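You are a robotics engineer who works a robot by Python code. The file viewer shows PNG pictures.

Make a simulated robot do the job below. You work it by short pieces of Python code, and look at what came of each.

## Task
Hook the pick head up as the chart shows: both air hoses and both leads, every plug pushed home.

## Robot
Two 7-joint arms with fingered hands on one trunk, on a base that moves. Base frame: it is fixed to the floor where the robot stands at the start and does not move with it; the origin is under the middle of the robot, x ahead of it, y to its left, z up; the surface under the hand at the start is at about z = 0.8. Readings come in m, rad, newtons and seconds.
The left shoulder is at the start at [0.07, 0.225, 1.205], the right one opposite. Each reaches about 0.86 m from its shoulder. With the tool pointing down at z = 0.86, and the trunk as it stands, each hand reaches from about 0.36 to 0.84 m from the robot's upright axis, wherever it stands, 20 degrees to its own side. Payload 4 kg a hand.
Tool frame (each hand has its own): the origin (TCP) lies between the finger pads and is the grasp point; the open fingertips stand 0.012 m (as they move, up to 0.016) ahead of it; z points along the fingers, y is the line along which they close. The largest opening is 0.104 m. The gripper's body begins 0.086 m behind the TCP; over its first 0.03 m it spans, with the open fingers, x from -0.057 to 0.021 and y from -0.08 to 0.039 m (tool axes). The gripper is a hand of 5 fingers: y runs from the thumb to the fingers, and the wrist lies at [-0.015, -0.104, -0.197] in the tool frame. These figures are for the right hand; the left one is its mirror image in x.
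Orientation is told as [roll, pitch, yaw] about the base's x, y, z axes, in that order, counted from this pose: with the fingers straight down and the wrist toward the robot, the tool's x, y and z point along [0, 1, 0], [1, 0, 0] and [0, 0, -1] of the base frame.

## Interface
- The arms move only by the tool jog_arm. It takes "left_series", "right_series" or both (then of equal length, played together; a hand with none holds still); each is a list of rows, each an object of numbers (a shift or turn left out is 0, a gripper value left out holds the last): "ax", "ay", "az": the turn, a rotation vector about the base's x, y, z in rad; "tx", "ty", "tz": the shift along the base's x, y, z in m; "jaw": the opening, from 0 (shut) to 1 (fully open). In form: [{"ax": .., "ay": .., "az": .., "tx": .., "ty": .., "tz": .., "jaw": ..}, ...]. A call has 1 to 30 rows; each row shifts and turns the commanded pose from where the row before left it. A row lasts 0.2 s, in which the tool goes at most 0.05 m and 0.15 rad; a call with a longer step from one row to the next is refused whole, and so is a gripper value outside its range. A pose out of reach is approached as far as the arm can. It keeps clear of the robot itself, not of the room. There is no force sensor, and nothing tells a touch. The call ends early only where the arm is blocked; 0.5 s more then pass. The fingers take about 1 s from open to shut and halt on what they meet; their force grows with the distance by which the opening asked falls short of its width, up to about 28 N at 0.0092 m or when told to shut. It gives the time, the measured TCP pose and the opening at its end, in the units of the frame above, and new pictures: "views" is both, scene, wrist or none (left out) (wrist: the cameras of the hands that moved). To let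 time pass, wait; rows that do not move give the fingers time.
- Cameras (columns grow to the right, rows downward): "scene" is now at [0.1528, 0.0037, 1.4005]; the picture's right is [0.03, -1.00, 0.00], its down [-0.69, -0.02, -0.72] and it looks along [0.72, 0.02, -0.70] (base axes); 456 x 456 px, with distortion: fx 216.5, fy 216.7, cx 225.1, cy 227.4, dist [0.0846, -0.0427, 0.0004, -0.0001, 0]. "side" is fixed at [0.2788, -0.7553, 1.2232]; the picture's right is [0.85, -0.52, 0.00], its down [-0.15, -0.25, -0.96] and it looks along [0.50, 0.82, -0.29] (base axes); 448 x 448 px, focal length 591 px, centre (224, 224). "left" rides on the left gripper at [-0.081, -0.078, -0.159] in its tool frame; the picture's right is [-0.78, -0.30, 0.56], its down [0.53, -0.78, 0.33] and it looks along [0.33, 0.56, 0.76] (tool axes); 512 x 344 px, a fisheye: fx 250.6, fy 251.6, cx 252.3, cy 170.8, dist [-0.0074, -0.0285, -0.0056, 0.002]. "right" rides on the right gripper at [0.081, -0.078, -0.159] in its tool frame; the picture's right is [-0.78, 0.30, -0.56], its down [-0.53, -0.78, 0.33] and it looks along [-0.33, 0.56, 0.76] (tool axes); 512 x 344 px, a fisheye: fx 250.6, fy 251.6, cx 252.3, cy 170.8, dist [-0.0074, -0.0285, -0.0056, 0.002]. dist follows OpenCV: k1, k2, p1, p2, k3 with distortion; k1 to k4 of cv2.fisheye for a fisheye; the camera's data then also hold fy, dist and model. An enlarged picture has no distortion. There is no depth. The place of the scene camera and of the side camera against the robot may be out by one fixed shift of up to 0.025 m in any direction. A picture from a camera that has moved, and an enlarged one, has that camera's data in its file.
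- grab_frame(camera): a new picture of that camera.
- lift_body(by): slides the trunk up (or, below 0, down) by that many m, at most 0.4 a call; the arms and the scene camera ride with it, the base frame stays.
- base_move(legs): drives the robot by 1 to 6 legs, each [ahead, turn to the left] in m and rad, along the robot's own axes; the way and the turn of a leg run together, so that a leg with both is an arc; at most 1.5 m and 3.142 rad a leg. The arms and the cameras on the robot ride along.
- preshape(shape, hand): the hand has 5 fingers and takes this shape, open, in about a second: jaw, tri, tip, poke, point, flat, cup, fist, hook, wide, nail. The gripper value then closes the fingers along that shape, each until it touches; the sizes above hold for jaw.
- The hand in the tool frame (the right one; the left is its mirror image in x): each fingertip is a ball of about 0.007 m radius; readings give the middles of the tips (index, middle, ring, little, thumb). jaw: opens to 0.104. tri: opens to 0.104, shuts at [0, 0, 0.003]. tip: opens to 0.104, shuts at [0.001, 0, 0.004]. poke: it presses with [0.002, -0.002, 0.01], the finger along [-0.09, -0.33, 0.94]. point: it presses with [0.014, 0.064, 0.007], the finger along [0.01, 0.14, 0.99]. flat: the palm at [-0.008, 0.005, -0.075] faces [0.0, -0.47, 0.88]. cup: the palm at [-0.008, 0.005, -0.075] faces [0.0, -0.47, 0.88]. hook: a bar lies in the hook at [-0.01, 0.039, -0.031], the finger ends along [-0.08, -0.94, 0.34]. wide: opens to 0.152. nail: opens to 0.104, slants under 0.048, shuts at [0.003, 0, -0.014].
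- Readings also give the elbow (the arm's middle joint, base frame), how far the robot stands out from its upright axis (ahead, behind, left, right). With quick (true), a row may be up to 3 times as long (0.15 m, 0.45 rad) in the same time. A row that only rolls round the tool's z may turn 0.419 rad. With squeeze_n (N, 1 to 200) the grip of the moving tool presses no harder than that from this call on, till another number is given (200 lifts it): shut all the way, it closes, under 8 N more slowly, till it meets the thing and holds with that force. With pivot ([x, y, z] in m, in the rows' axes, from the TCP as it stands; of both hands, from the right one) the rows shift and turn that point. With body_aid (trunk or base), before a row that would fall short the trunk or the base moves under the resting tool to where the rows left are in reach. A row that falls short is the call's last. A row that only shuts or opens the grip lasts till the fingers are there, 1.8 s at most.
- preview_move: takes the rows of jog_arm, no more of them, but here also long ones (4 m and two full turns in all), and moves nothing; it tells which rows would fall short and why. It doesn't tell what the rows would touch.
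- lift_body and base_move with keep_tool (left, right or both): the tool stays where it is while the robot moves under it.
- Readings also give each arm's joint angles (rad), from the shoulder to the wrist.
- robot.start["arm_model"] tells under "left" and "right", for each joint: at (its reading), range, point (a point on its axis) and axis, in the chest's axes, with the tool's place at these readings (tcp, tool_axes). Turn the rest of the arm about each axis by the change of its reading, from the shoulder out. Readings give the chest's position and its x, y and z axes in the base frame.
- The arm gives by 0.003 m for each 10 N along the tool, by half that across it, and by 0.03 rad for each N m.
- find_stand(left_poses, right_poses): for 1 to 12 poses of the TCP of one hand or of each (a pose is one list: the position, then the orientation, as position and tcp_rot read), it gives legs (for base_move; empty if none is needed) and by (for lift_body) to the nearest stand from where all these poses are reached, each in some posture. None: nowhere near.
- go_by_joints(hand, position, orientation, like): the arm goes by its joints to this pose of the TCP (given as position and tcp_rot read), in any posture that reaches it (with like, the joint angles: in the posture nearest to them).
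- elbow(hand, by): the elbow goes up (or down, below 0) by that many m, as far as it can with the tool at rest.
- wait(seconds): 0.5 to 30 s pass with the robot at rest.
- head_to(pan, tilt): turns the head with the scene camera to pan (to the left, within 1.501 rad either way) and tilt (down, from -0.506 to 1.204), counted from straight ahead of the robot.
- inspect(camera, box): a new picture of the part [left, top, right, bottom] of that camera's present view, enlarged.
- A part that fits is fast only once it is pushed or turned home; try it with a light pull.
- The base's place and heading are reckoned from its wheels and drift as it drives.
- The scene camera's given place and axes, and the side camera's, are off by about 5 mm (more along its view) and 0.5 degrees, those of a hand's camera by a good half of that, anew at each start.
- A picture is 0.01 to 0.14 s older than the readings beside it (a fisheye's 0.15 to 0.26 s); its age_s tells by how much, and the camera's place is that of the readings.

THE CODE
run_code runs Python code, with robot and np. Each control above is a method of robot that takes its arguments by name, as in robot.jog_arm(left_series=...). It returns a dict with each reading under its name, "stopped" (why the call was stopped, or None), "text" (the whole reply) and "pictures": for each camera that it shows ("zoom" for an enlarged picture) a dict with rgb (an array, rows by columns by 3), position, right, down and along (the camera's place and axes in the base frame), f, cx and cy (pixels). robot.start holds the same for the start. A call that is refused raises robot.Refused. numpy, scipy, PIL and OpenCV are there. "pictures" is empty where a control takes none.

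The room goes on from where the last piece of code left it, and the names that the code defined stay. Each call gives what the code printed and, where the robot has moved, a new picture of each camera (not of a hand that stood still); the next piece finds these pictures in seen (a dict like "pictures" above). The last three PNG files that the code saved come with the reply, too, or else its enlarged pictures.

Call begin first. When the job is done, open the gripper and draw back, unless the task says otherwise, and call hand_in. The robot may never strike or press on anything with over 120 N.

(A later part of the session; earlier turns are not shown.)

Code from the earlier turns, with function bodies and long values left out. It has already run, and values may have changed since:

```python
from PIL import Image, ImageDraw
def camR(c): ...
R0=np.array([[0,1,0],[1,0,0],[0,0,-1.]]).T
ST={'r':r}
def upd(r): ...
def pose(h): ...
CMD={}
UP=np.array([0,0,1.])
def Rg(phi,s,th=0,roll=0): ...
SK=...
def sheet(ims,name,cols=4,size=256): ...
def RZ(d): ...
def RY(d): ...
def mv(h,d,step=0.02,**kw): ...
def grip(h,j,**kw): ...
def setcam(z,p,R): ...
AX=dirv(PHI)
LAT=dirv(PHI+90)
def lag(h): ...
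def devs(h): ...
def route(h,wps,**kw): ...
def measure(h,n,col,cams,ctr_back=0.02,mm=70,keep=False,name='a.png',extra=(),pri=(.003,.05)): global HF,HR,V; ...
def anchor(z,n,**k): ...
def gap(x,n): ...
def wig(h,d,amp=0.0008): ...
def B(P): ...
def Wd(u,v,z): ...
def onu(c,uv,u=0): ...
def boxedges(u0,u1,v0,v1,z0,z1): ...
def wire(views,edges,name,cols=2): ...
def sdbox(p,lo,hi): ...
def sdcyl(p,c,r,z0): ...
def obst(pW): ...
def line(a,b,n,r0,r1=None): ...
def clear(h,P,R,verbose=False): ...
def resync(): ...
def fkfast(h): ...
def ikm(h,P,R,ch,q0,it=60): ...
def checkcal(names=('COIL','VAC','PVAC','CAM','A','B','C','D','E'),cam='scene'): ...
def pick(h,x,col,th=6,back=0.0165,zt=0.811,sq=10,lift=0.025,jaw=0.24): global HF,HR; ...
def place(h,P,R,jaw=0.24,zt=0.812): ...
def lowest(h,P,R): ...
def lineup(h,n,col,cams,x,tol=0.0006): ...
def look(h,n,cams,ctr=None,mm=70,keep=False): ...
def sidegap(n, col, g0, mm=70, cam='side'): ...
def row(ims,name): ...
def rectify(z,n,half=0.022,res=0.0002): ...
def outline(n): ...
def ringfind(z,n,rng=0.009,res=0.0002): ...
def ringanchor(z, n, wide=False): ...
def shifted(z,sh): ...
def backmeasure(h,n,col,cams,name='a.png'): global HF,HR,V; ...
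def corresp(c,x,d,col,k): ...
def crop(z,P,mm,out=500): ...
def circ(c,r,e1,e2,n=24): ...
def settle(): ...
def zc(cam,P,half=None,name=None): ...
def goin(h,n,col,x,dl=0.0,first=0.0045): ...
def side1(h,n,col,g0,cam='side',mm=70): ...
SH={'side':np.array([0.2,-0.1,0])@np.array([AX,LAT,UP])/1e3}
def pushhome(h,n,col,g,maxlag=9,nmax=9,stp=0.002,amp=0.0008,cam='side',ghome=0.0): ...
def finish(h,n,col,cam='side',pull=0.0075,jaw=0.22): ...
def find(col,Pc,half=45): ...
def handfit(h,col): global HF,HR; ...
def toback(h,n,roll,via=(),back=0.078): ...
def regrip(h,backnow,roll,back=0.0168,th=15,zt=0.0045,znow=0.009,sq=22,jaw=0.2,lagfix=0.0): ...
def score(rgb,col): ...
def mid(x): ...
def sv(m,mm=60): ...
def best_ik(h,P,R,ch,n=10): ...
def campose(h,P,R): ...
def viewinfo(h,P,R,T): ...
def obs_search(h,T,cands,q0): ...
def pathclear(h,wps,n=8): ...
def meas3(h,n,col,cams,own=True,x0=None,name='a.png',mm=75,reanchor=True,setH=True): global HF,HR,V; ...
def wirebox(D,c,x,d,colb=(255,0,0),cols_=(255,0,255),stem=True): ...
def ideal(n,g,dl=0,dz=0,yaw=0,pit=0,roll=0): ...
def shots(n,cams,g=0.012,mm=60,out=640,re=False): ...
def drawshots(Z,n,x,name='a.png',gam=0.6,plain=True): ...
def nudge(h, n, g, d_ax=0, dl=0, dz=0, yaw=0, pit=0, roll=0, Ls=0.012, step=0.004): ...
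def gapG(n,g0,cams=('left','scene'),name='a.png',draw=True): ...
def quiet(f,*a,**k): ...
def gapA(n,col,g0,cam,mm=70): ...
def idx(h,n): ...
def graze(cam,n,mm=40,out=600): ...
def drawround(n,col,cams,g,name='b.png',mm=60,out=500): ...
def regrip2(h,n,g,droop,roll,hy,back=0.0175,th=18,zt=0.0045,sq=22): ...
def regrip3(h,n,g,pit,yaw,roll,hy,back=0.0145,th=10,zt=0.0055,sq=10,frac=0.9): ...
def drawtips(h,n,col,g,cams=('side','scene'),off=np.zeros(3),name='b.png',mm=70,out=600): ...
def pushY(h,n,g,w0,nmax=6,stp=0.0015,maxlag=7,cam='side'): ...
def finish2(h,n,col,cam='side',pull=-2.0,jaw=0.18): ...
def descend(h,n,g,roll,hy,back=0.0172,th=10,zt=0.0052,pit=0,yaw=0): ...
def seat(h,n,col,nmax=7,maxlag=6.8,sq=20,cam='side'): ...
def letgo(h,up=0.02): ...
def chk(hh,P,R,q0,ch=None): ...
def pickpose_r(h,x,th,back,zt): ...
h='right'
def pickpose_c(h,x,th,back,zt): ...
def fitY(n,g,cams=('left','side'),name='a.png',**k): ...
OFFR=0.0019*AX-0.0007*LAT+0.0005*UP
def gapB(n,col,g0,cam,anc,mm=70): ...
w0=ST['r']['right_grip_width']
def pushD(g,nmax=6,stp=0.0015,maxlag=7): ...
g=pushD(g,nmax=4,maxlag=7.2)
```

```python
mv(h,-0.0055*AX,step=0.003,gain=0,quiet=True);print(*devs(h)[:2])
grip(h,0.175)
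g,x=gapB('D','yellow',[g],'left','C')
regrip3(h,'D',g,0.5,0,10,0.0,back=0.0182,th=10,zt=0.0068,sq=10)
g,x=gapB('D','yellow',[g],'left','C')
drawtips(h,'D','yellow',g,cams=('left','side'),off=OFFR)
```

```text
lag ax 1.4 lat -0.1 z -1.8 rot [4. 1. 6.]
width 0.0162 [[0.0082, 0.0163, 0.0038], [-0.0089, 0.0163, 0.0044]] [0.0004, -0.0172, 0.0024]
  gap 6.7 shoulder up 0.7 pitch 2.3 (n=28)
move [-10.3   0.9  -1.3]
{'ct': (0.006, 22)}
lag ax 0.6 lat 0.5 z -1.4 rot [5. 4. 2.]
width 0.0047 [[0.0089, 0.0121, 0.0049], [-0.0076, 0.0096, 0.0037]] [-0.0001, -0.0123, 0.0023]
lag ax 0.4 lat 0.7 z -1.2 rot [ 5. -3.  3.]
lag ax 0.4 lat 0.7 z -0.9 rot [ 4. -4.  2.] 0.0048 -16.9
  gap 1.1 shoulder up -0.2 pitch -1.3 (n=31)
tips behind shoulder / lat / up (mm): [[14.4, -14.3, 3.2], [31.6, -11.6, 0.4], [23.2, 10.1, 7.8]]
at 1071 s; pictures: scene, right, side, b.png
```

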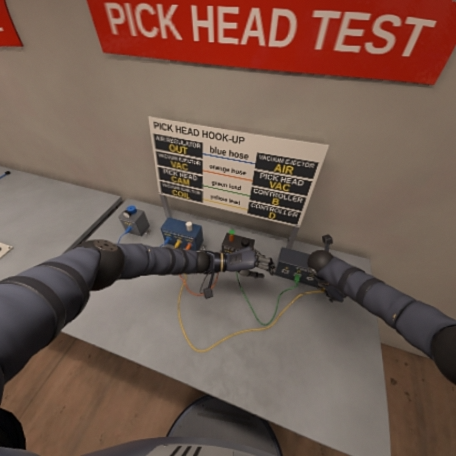

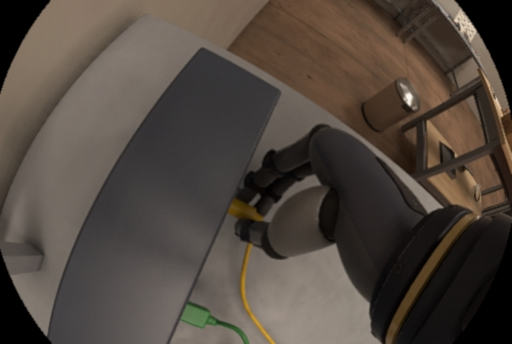

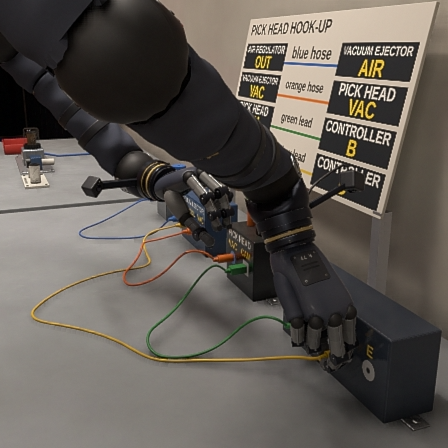

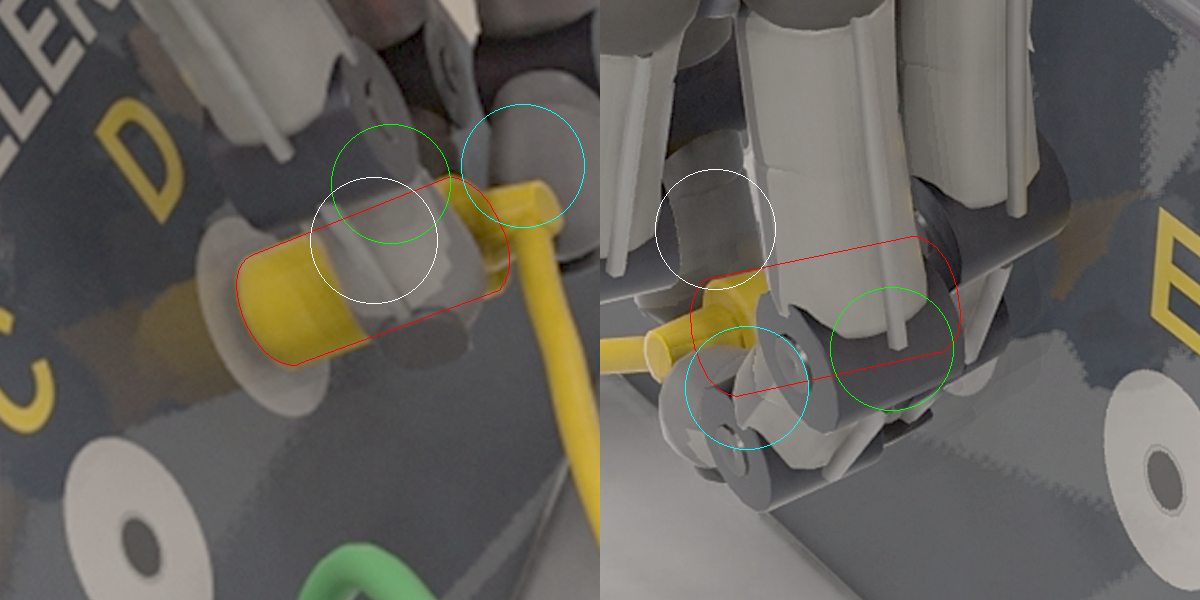

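```python
grip(h,0.175)
regrip3(h,'D',0.0011,0,0,10,-0.0003,back=0.0180,th=10,zt=0.0062,sq=10)
drawtips(h,'D','yellow',0.0011,cams=('left','side'),off=OFFR)
```

```text
width 0.0193 [[0.0083, 0.0154, 0.0039], [-0.0081, 0.0171, 0.0042]] [-0.0003, -0.0183, 0.0028]
move [ 5.8 -1.2 -0.6]
{'ct': (0.0, 22)}
lag ax 2.4 lat 0.3 z -0.0 rot [ 2. -3.  1.]
width 0.0103 [[0.0086, 0.0108, 0.0038], [-0.008, 0.0119, 0.0036]] [0.0004, -0.0134, 0.0007]
lag ax 2.3 lat 0.2 z 0.2 rot [ 2. -3.  1.]
lag ax 2.3 lat 0.2 z 0.2 rot [ 2. -3.  1.] 0.0103 -13.4
tips behind shoulder / lat / up (mm): [[10.4, -12.4, 2.2], [26.8, -11.7, -0.9], [19.0, 11.1, 8.0]]
at 1075 s; pictures: scene, right, side, b.png
```

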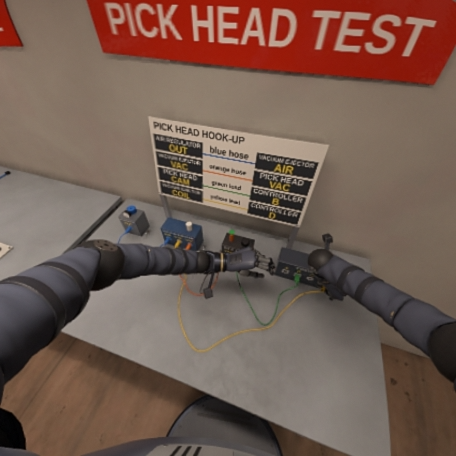

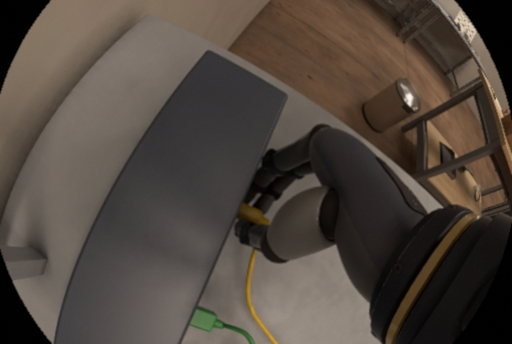

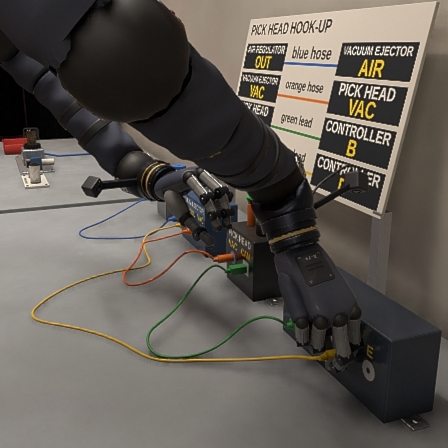

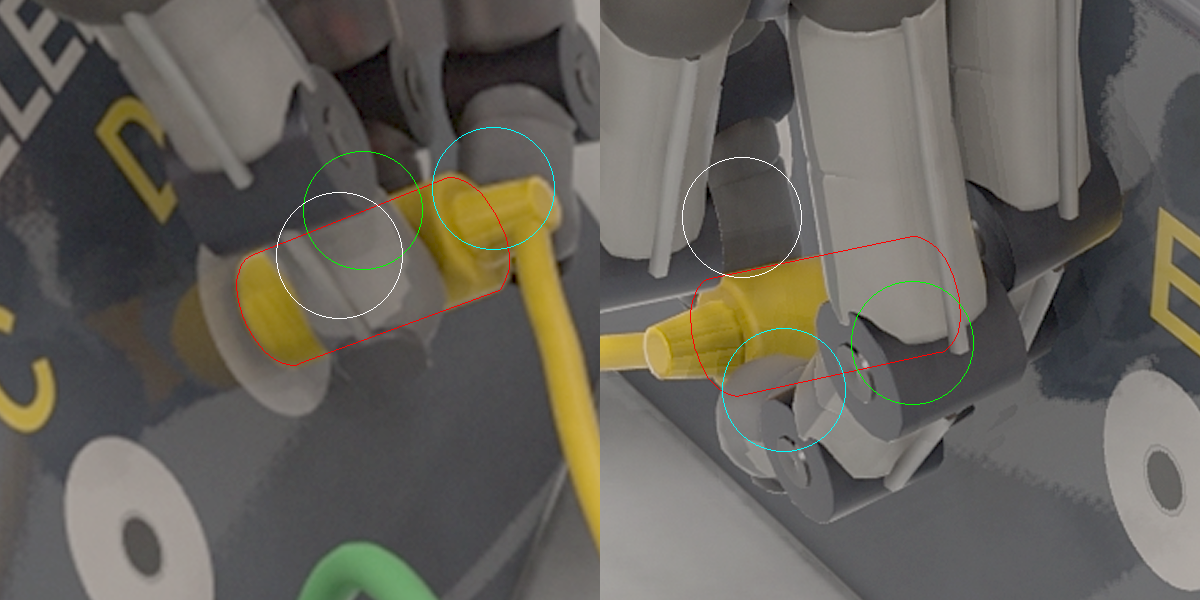

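```python
grip(h,0.17)
mv(h,0.0022*AX+0.0005*LAT,gain=0,quiet=True)
grip(h,0.0,squeeze_n=10);print(*devs(h)[:2])
drawtips(h,'D','yellow',0.0011,cams=('left','side'),off=OFFR,name='a.png')
grip(h,0.0,squeeze_n=20);w0=ST['r']['right_grip_width']
g=0.0011
for i in range(4):
    wig(h,0.0015,0.0005);w=ST['r'][h+'_grip_width'];print(*devs(h)[:2],w,idx(h,'D'),end=' ')
    g,x=gapB('D','yellow',[0.0005],'left','C')
    if lag(h)>7.2 or w<w0-0.0022 or abs(np.degrees(x[4]))>3.5: break
drawtips(h,'D','yellow',g,cams=('left','side'),off=OFFR)
```

```text
width 0.0171 [[0.0092, 0.016, 0.0038], [-0.0075, 0.0157, 0.0038]] [-0.0003, -0.0171, 0.003]
width 0.0092 [[0.0092, 0.0107, 0.0039], [-0.0092, 0.0106, 0.0043]] [-0.0002, -0.0126, 0.0032]
lag ax 0.2 lat -0.1 z -0.8 rot [ 2. -3.  1.]
tips behind shoulder / lat / up (mm): [[5.4, -11.6, 3.2], [23.5, -10.9, -0.3], [14.8, 11.5, 6.4]]
width 0.0083 [[0.0077, 0.011, 0.0038], [-0.0092, 0.0106, 0.0043]] [-0.0003, -0.0126, 0.0027]
lag ax 1.5 lat 1.0 z -0.4 rot [ 2. -3.  1.] 0.0081 -8.3   gap 1.1 shoulder up -0.0 pitch 0.5 (n=31)
lag ax 2.6 lat 1.0 z -0.5 rot [2. 1. 0.] 0.0081 -7.9   gap 1.1 shoulder up 0.3 pitch 0.3 (n=32)
lag ax 4.3 lat 0.5 z -0.1 rot [2. 1. 0.] 0.0075 -9.3   gap 0.9 shoulder up 0.4 pitch 0.5 (n=33)
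lag ax 5.5 lat 0.8 z -0.4 rot [2. 1. 0.] 0.0075 -9.1   gap 1.0 shoulder up 0.5 pitch -0.1 (n=32)
tips behind shoulder / lat / up (mm): [[6.2, -13.0, 2.5], [22.9, -11.9, -0.7], [15.8, 9.7, 7.0]]
at 1088 s; pictures: scene, right, side, a.png, b.png
```

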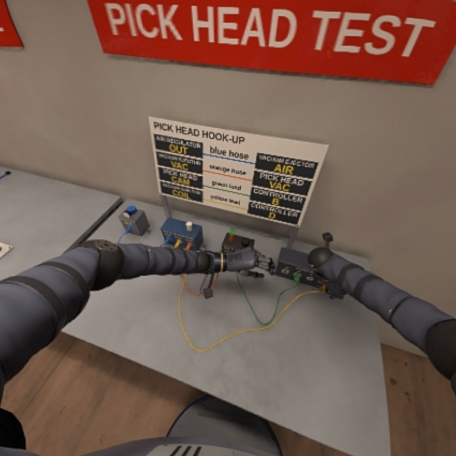

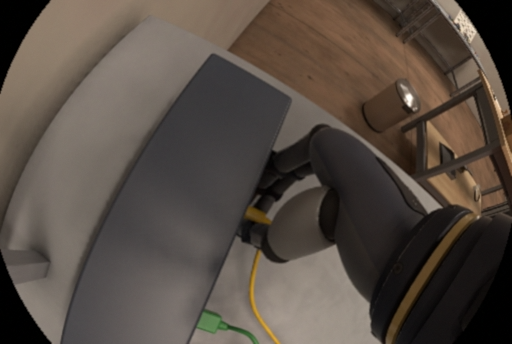

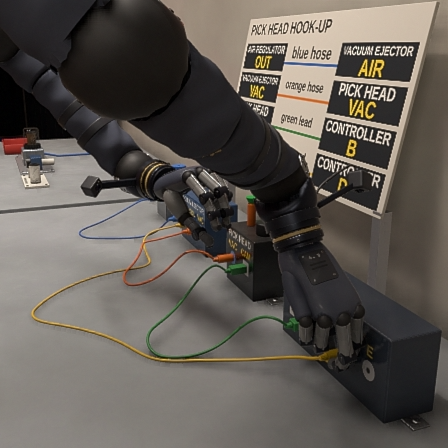

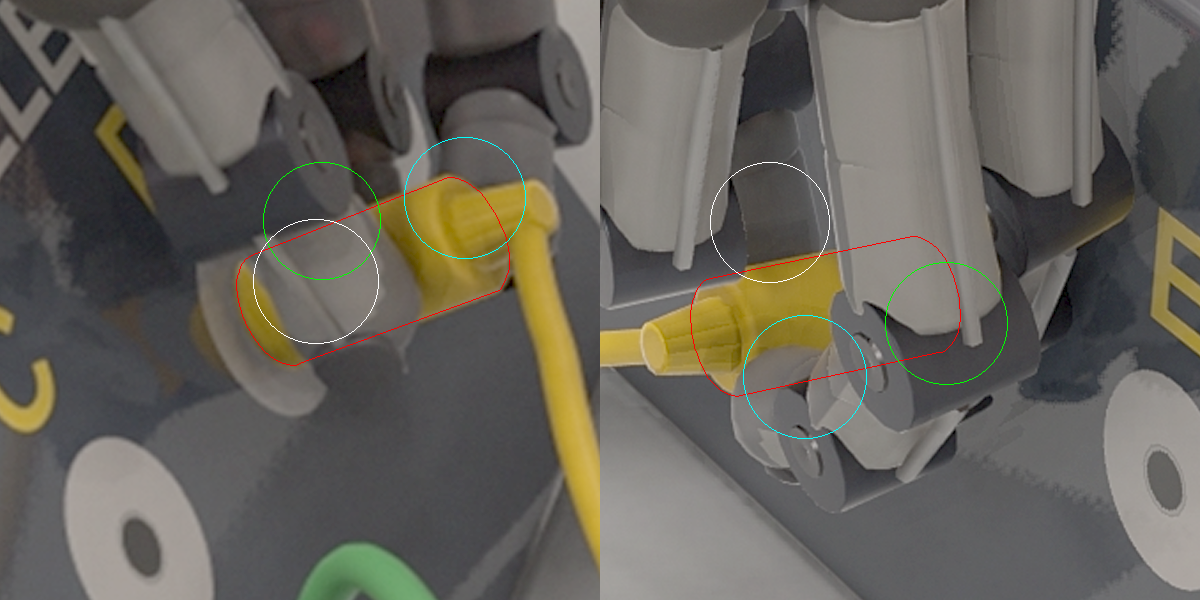

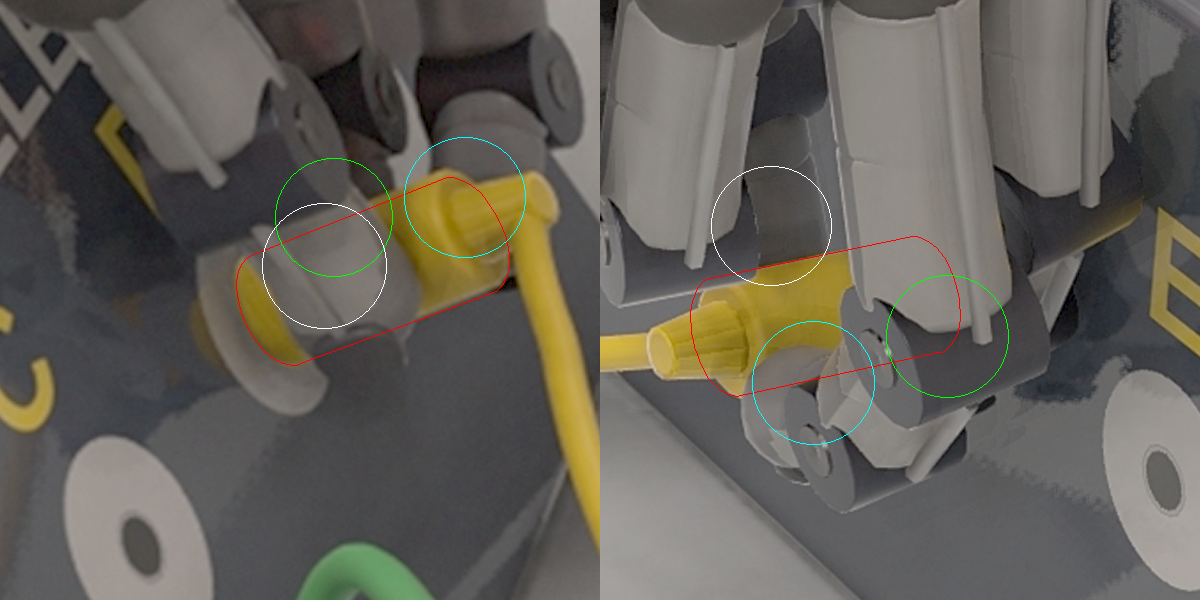

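```python
mv(h,0.0012*LAT-0.0003*UP,gain=0,quiet=True)
for i in range(3):
    wig(h,0.0011,0.0006);w=ST['r'][h+'_grip_width'];print(*devs(h)[:2],w,idx(h,'D'),end=' ')
    g,x=gapB('D','yellow',[0.0005],'left','C')
    if lag(h)>7.8 or w<w0-0.0022 or abs(np.degrees(x[4]))>3.5: break
letgo(h)
g,x=gapB('D','yellow',[0.0005],'left','C');x,im=side1(h,'D','yellow',[0.0],'side')
row([graze('right','D',mm=36,out=500),graze('right','B',mm=36,out=500),im],'a.png')
```

```text
lag ax 6.4 lat 1.6 z -0.5 rot [ 2.  2. -1.] 0.0075 -8.8   gap 0.8 shoulder up 0.3 pitch 0.4 (n=31)
lag ax 6.8 lat 1.3 z -0.7 rot [ 1.  2. -1.] 0.0078 -7.3   gap -0.6 shoulder up 0.0 pitch 0.6 (n=31)
lag ax 7.7 lat 1.4 z -0.8 rot [ 2.  3. -1.] 0.0078 -7.1   gap -0.6 shoulder up 0.1 pitch 0.9 (n=31)
width 0.0205 [[0.0095, 0.0158, 0.0036], [-0.0093, 0.0152, 0.0044]] [-0.0011, -0.0174, 0.0017]
  gap -0.5 shoulder up 0.2 pitch -0.1 (n=55)
  gap -0.7 shoulder up 0.1 pitch 0.1 (n=54)
at 1099 s; pictures: scene, right, side, a.png
```

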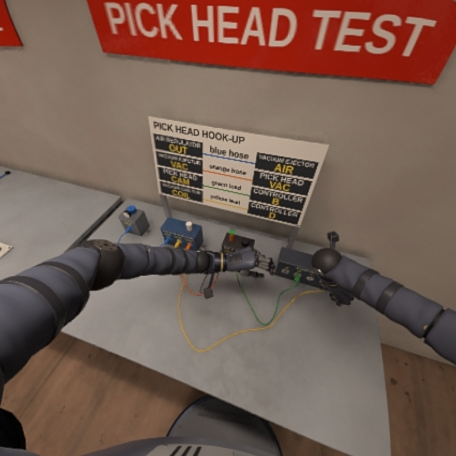

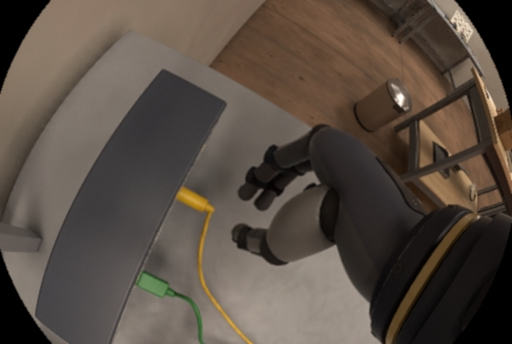

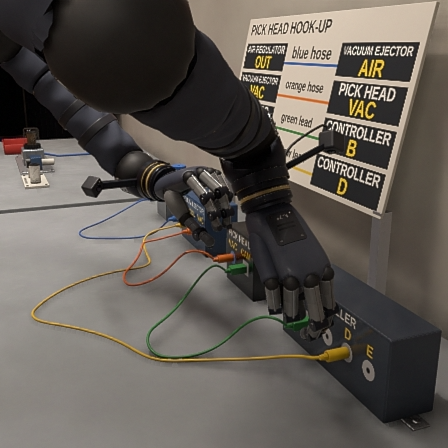

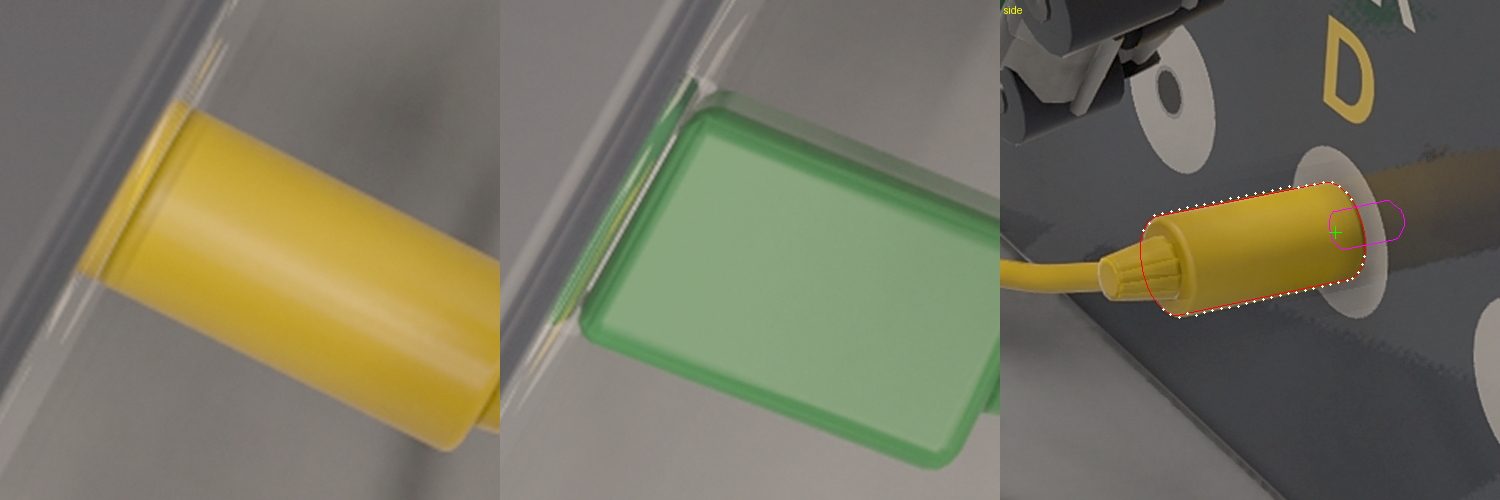

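```python
P,R=CMD['left']
wps=[(np.array([0.64,0.12,1.02]),RZ(-70)@RY(-30)@R0),(np.array([0.60,0.38,1.06]),Rg(-80,-1,6,0))];pathclear('left',wps);route('left',wps,step=0.04,astep=0.12)
def camover(h,v,u=-0.005,z=None):
    P,R=CMD[h];pc,_=campose(h,P,R);b=B(pc);d=(u-b[0])*AX+(v-b[1])*LAT+(0 if z is None else (z-b[2]))*UP
    wps=[(P+d,R)];m,lo=pathclear(h,wps);assert m>0.015 and lo>0.08;route(h,wps,step=0.03)
mv('right',[0,0,0.015],quiet=True)
camover('right',-0.42)
ims=[graze('right','B',mm=30,out=500),graze('right','D',mm=30,out=500)]
camover('right',-0.25)
ims+=[graze('right','CAM',mm=30,out=500),graze('right','PVAC',mm=30,out=500)]
sheet(ims,'a.png',2,500)
```

```text
path clear 0.096 low 0.130
left P [0.6009, 0.3809, 1.0603] rpy [-5.8 -0.3 10. ] w 0.0267 q [0.152, 1.527, -0.724, 2.128, 0.543, -0.702, 1.295] elb [0.2635, 0.5508, 1.3957]
path clear 0.037 low 0.102
right P [0.7081, -0.2123, 0.9192] rpy [  10.1   10.1 -100.1] w 0.0171 q [0.773, 0.435, -1.241, 1.323, 0.52, -1.686, 2.681] elb [0.4595, -0.3488, 1.2075]
path clear 0.037 low 0.102
right P [0.7393, -0.0465, 0.9193] rpy [  10.1   10.1 -100. ] w 0.0171 q [0.888, -0.063, -1.307, 0.81, 0.515, -1.656, 2.724] elb [0.5031, -0.1862, 1.2196]
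at 1108 s; pictures: scene, right, left, side, a.png
```

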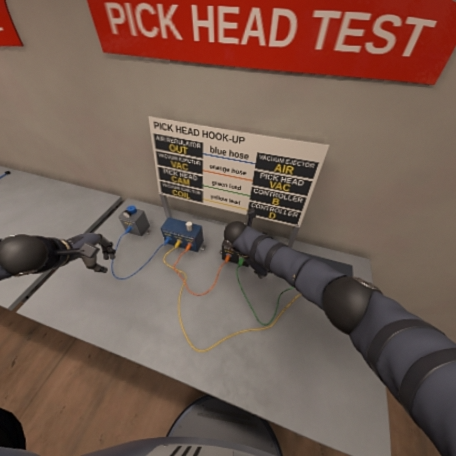

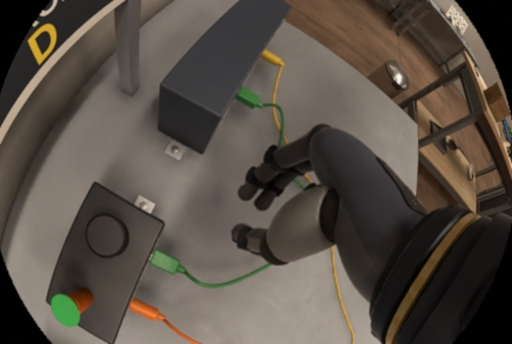

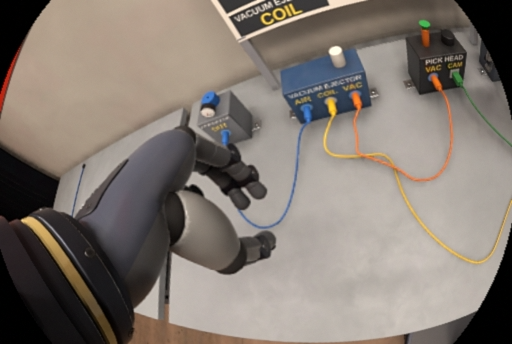

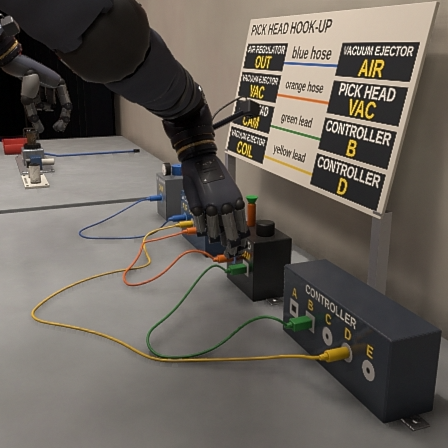

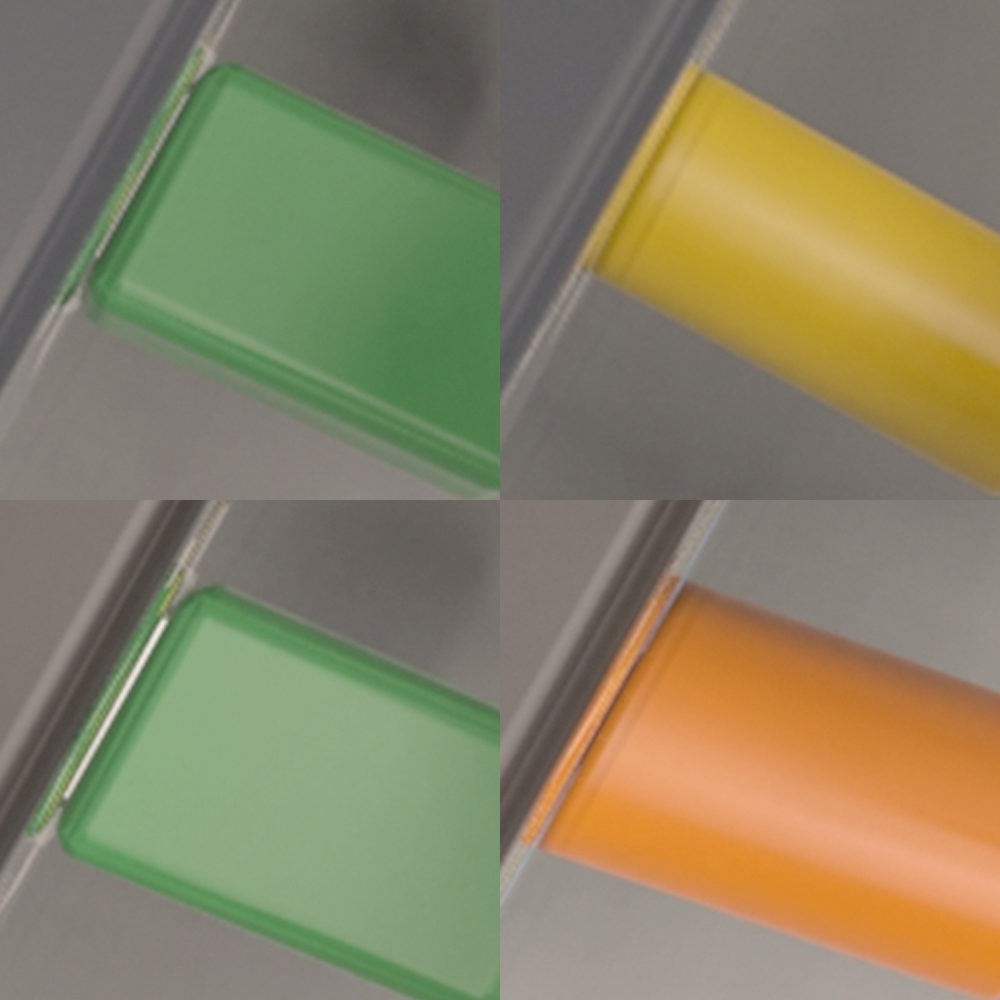

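```python
h='right'
SH['side']=ringanchor(zc('side',SK['C']),'C')[0]
x,im0=side1(h,'B','green',[0.0])
grip(h,0.22)
P,R=CMD[h];route(h,[(P-0.19*LAT-0.005*AX,R)])
descend(h,'B',0.0,4,0.0,back=0.0188,th=10,zt=0.0055)
drawtips(h,'B','green',0.0,cams=('side','right'),off=OFFR) if False else None
P,R=pose(h);print([np.round([-(P+OFFR+R@np.array(t)-SK['B'])@AX*1e3,(P+OFFR+R@np.array(t)-SK['B'])@LAT*1e3,(P+OFFR+R@np.array(t)-SK['B'])[2]*1e3],1).tolist() for t in np.array(ST['r']['right_fingertips'])[[0,1,4]]])
Pc=SK['B']-0.018*AX
row([Image.fromarray(crop(zc(c,Pc),Pc,80)['rgb']).point(lambda v:255*(v/255)**0.6) for c in('side','right','left')],'a.png')
```

```text
ring side C q 3.15 cam shift ax/lat/z mm [ 0.2 -0.1  0.1]
  gap 0.5 shoulder up 0.2 pitch 0.5 (n=50)
width 0.0211 [[0.0084, 0.0198, 0.0044], [-0.0092, 0.0191, 0.0034]] [0.0008, -0.0199, 0.003]
right P [0.7011, -0.231, 0.9187] rpy [  10.1   10.2 -100. ] w 0.0211 q [0.771, 0.499, -1.267, 1.375, 0.546, -1.663, 2.693] elb [0.4571, -0.3678, 1.2073]
right P [0.7397, -0.2012, 0.887] rpy [  9.9   4.1 -99.9] w 0.0211 q [0.833, 0.232, -1.314, 0.951, 0.48, -1.609, 2.625] elb [0.4837, -0.2842, 1.2063]
lag ax -1.2 lat 0.2 z -0.9 rot [1. 1. 1.]
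[[7.6, -20.8, 2.5], [25.1, -20.0, 0.5], [15.3, 18.7, 5.4]]
at 1115 s; pictures: scene, right, side, a.png
```

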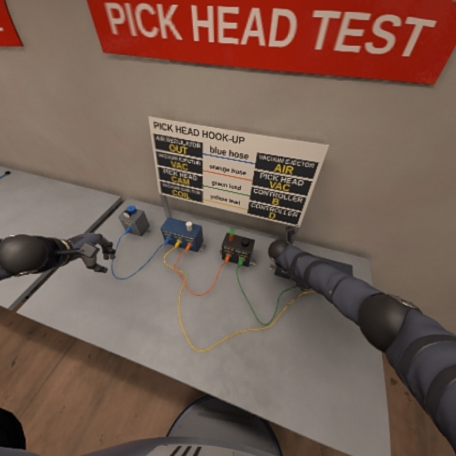

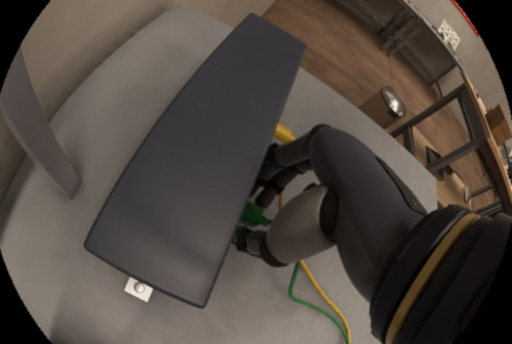

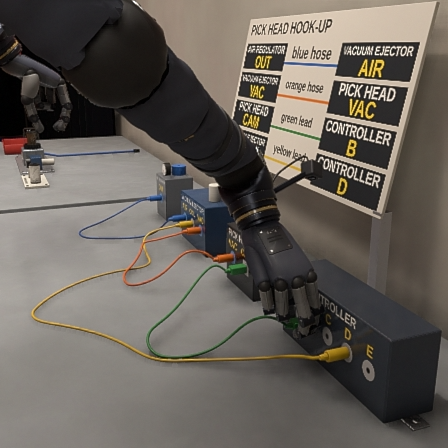

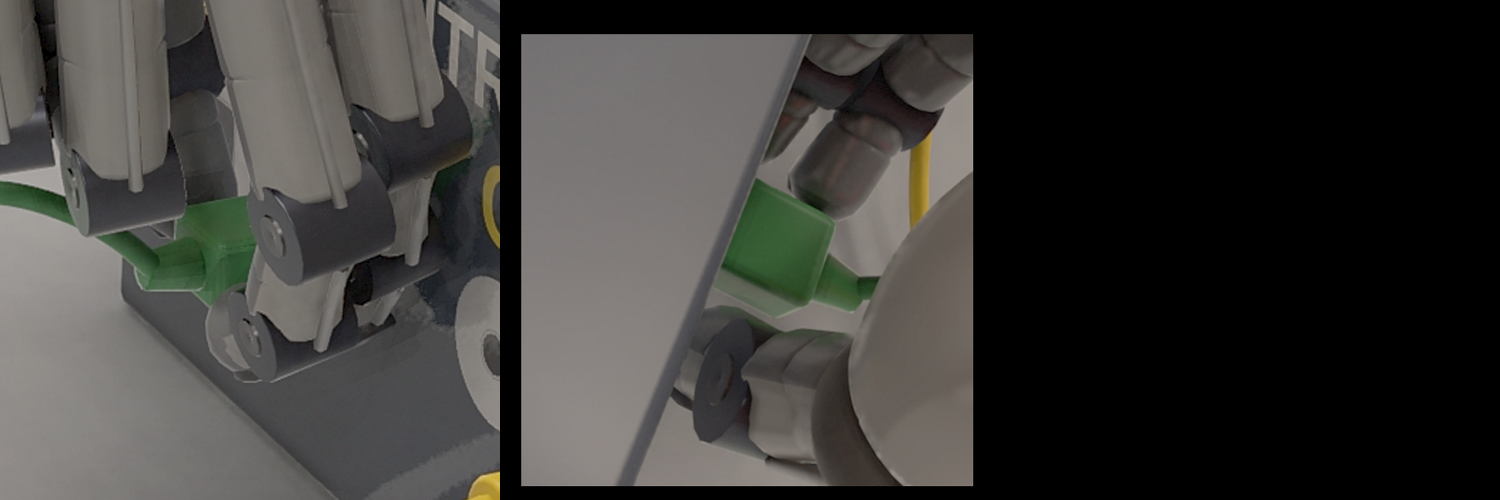

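```python
mv(h,-0.0015*AX+0.0007*LAT,gain=0,quiet=True)
grip(h,0.0,squeeze_n=10);grip(h,0.0,squeeze_n=26);w0=ST['r'][h+'_grip_width'];print(*devs(h)[:2])
for i in range(8):
    wig(h,0.0016,0.0006);w=ST['r'][h+'_grip_width'];print(*devs(h)[:2],w,idx(h,'B'))
    if lag(h)>7.5 or w<w0-0.003: break
def letgo2(h,jaw=0.22,up=0.035):
    mv(h,-max(0,lag(h)-3)*0.001*AX,step=0.003,gain=0,quiet=True)
    grip(h,jaw)
    mv(h,-0.004*AX,gain=0,quiet=True)
    mv(h,-0.006*AX+[0,0,0.03],step=0.008,quiet=True)
    P,R=CMD[h];pc,_=campose(h,P,R)
    mv(h,(-0.005-B(pc)[0])*AX+up*UP,step=0.015,quiet=True)
letgo2(h)
x,im=side1(h,'B','green',[0.0])
row([graze('right','B',mm=30,out=500),im0,im],'a.png')
```

```text
width 0.0117 [[0.0087, 0.0129, 0.0041], [-0.008, 0.0125, 0.004]] [0.0006, -0.0139, 0.0031]
width 0.0097 [[0.009, 0.014, 0.0044], [-0.0096, 0.0109, 0.0017]] [0.001, -0.0107, 0.0022]
lag ax 1.4 lat -0.3 z -0.3 rot [2. 3. 1.]
lag ax 2.6 lat -0.2 z -0.2 rot [-1.  6. -3.] 0.009 -12.7
lag ax 3.8 lat -0.4 z -1.0 rot [ 1.  6. -3.] 0.009 -12.3
lag ax 5.2 lat -0.3 z -0.8 rot [ 1.  6. -3.] 0.009 -12.1
lag ax 6.6 lat -0.3 z -0.9 rot [ 2.  8. -3.] 0.009 -11.9
lag ax 8.2 lat 0.0 z 0.0 rot [ 1. 12. -6.] 0.009 -11.9
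width 0.0235 [[0.0083, 0.0183, 0.0042], [-0.0094, 0.0192, 0.0045]] [0.0001, -0.0202, 0.0035]
  gap 0.4 shoulder up 0.1 pitch 0.4 (n=50)
at 1131 s; pictures: scene, right, side, a.png
```

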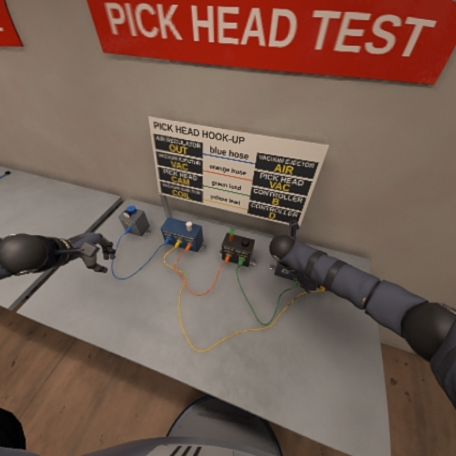

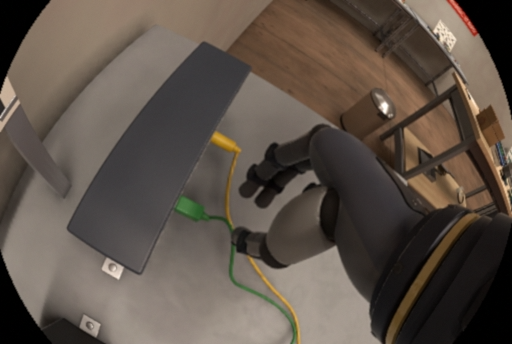

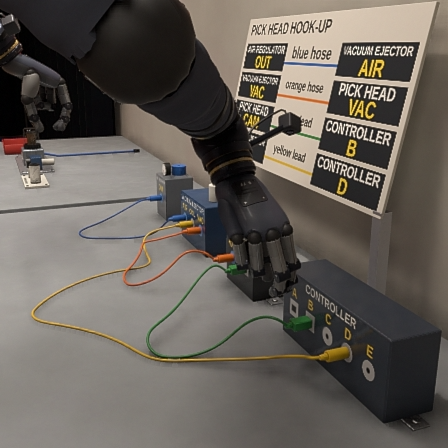

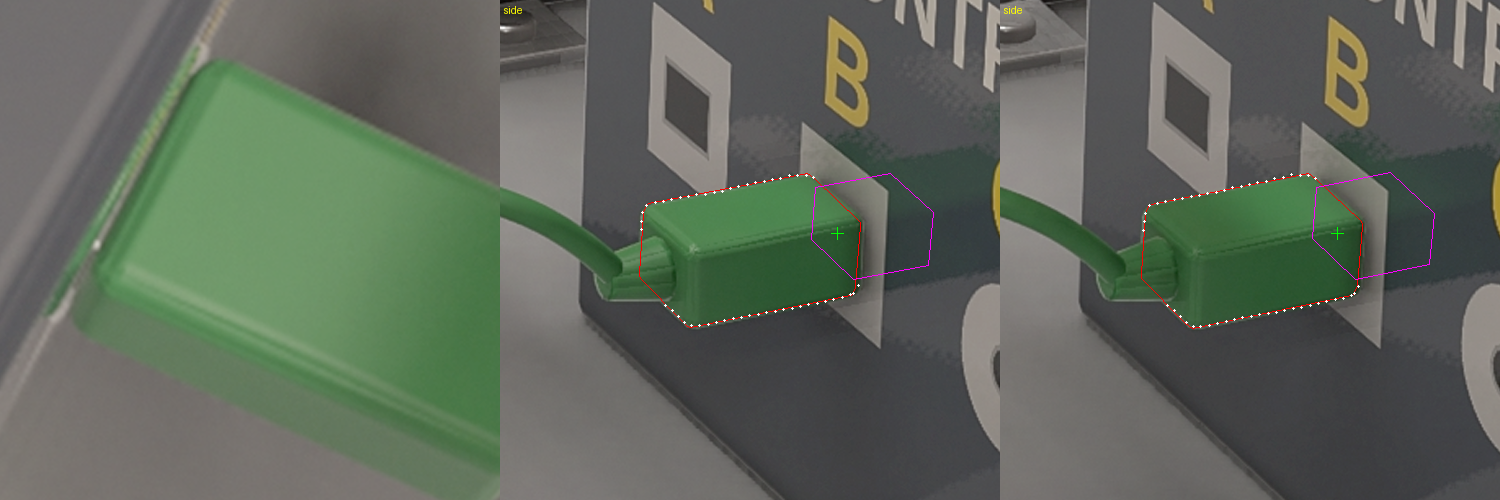

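```python
P,R=CMD['right']
wps=[(P-0.05*AX+0.05*UP,R),(np.array([0.56,-0.36,1.10]),Rg(70,1,6,0))];pathclear('right',wps);route('right',wps)
route('left',[(np.array([0.56,0.38,1.10]),Rg(-80,-1,6,0))])
upd(robot.jog_arm(left_series=[{'jaw':1.0},{},{}],right_series=[{'jaw':1.0},{},{}]))
upd(robot.wait(seconds=10))
SH['side']=ringanchor(zc('side',SK['C']),'C')[0]
ims=[]
for n,col in[('OUT','blue'),('AIR','blue'),('VAC','orange'),('PVAC','orange'),('CAM','green'),('B','green'),('COIL','yellow'),('D','yellow')]:
    print(n,end='');x,im=side1(h,n,col,[0.0,0.003]);ims.append(im.resize((380,380)))
sheet(ims,'a.png',4,380)
z=robot.inspect(camera='scene',box=[95,105,375,385])['pictures']['zoom'];Image.fromarray(z['rgb']).resize((1100,1100),Image.LANCZOS).save('b.png')
print(ST['r']['left_grip_width'],ST['r']['right_grip_width'])
```

```text
path clear 0.038 low 0.104
right P [0.5612, -0.3616, 1.1006] rpy [  6.1  -0.1 -19.8] w 0.0235 q [0.92, 1.623, -1.466, 2.379, 0.471, -0.942, 1.578] elb [0.2458, -0.558, 1.4202]
left P [0.5601, 0.38, 1.1011] rpy [-5.7  0.   9.9] w 0.0267 q [0.155, 1.78, -0.789, 2.3, 0.485, -0.62, 1.511] elb [0.2459, 0.5504, 1.4767]
ring side C q 3.22 cam shift ax/lat/z mm [ 0.2 -0.1  0.1]
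OUT  gap -0.7 shoulder up -0.1 pitch 0.4 (n=54)
AIR  gap -0.6 shoulder up 0.2 pitch -0.6 (n=53)
VAC  gap -0.6 shoulder up 0.3 pitch -0.4 (n=54)
PVAC  gap -0.6 shoulder up 0.1 pitch 0.8 (n=54)
CAM  gap 0.6 shoulder up 0.1 pitch 0.8 (n=51)
B  gap 0.4 shoulder up 0.1 pitch 0.4 (n=50)
COIL  gap -0.4 shoulder up 0.3 pitch -1.1 (n=57)
D  gap -0.7 shoulder up 0.1 pitch -0.2 (n=54)
0.0976 0.0972
at 1162 s; pictures: scene, right, left, side, a.png, b.png
```

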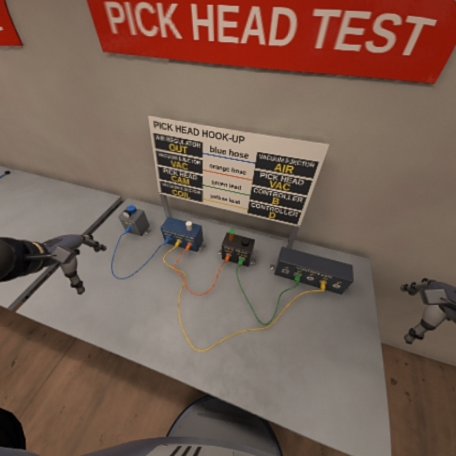

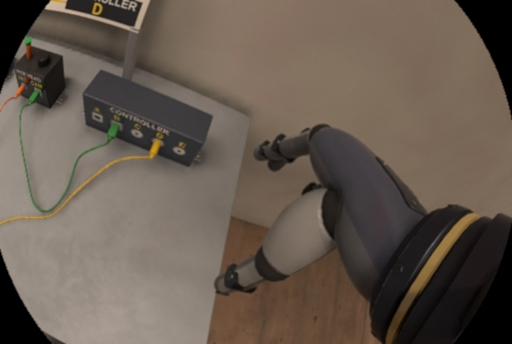

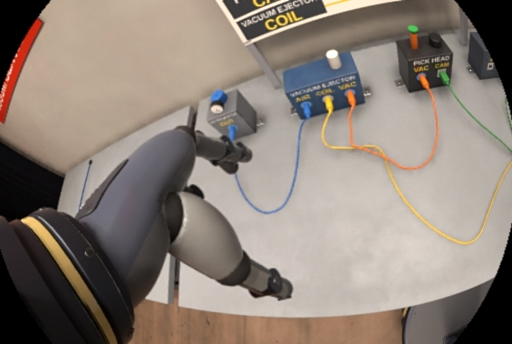

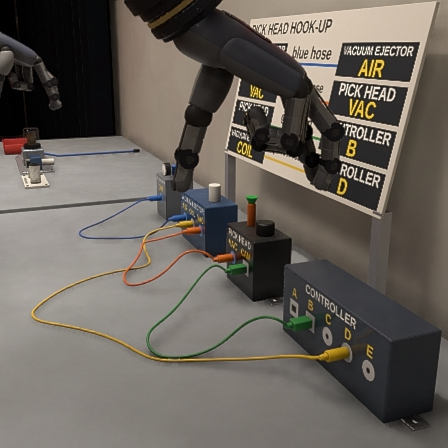

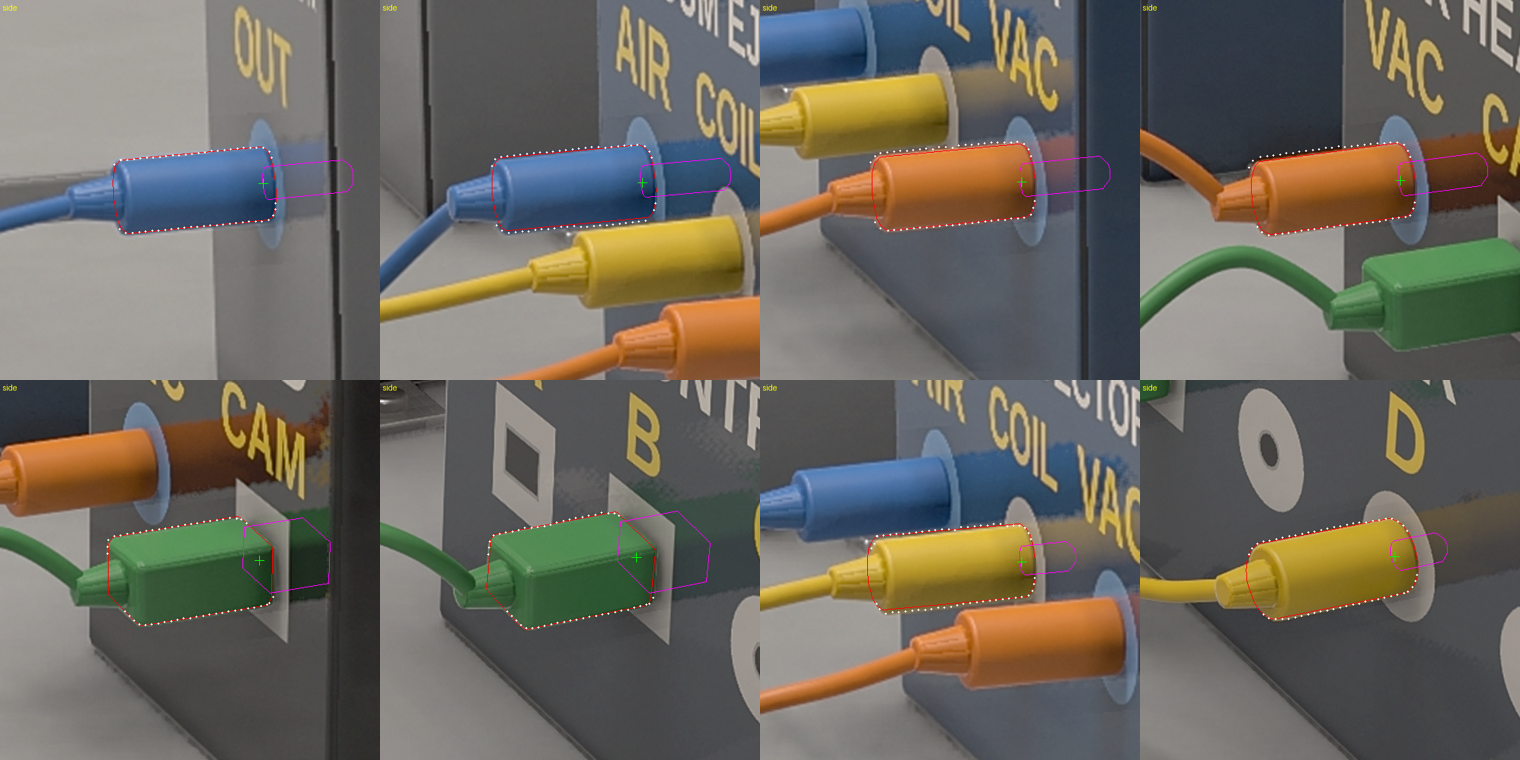

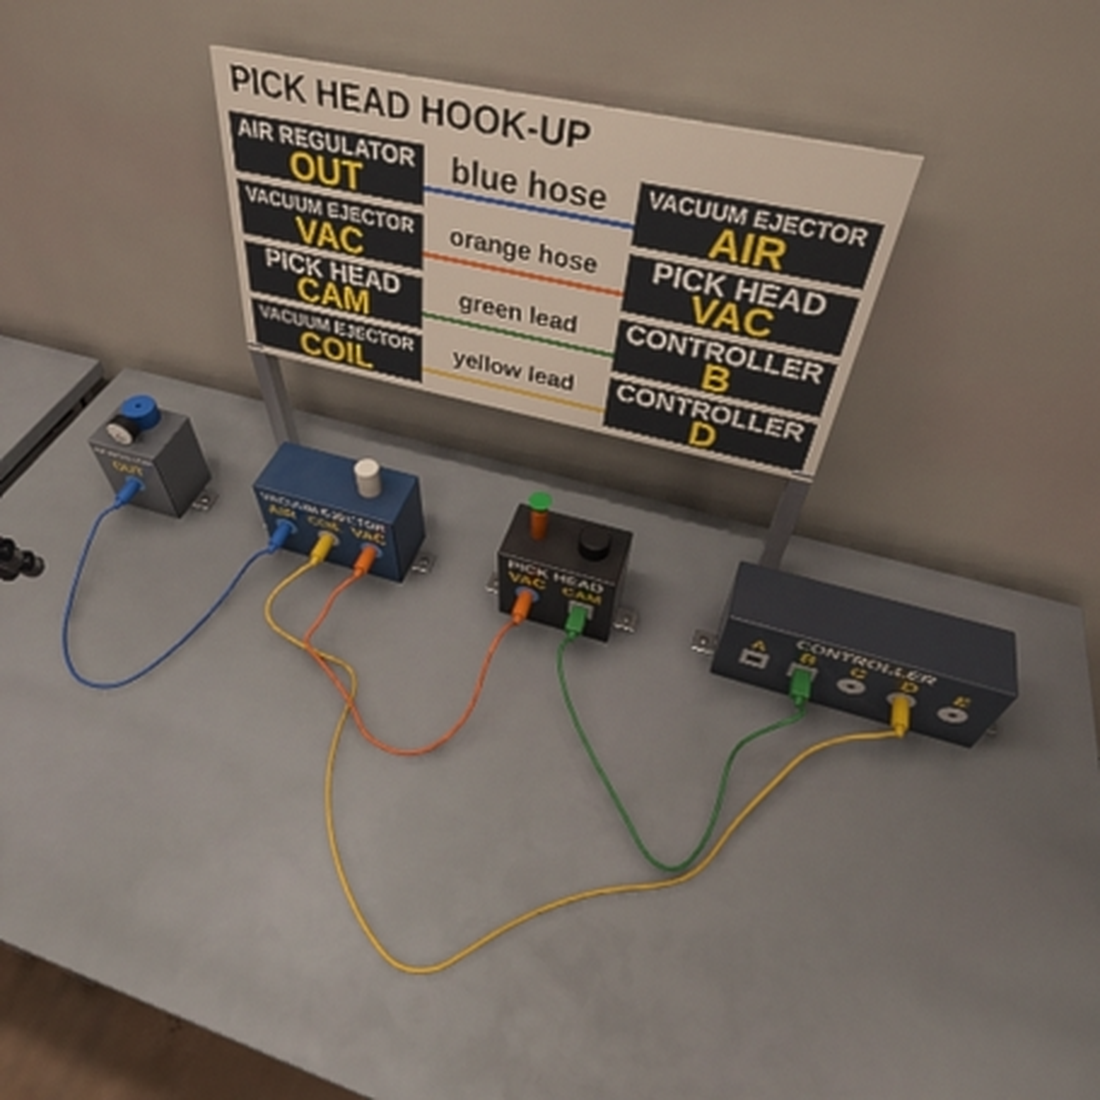

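Request:
hand_in()

```text
Handed in.
```

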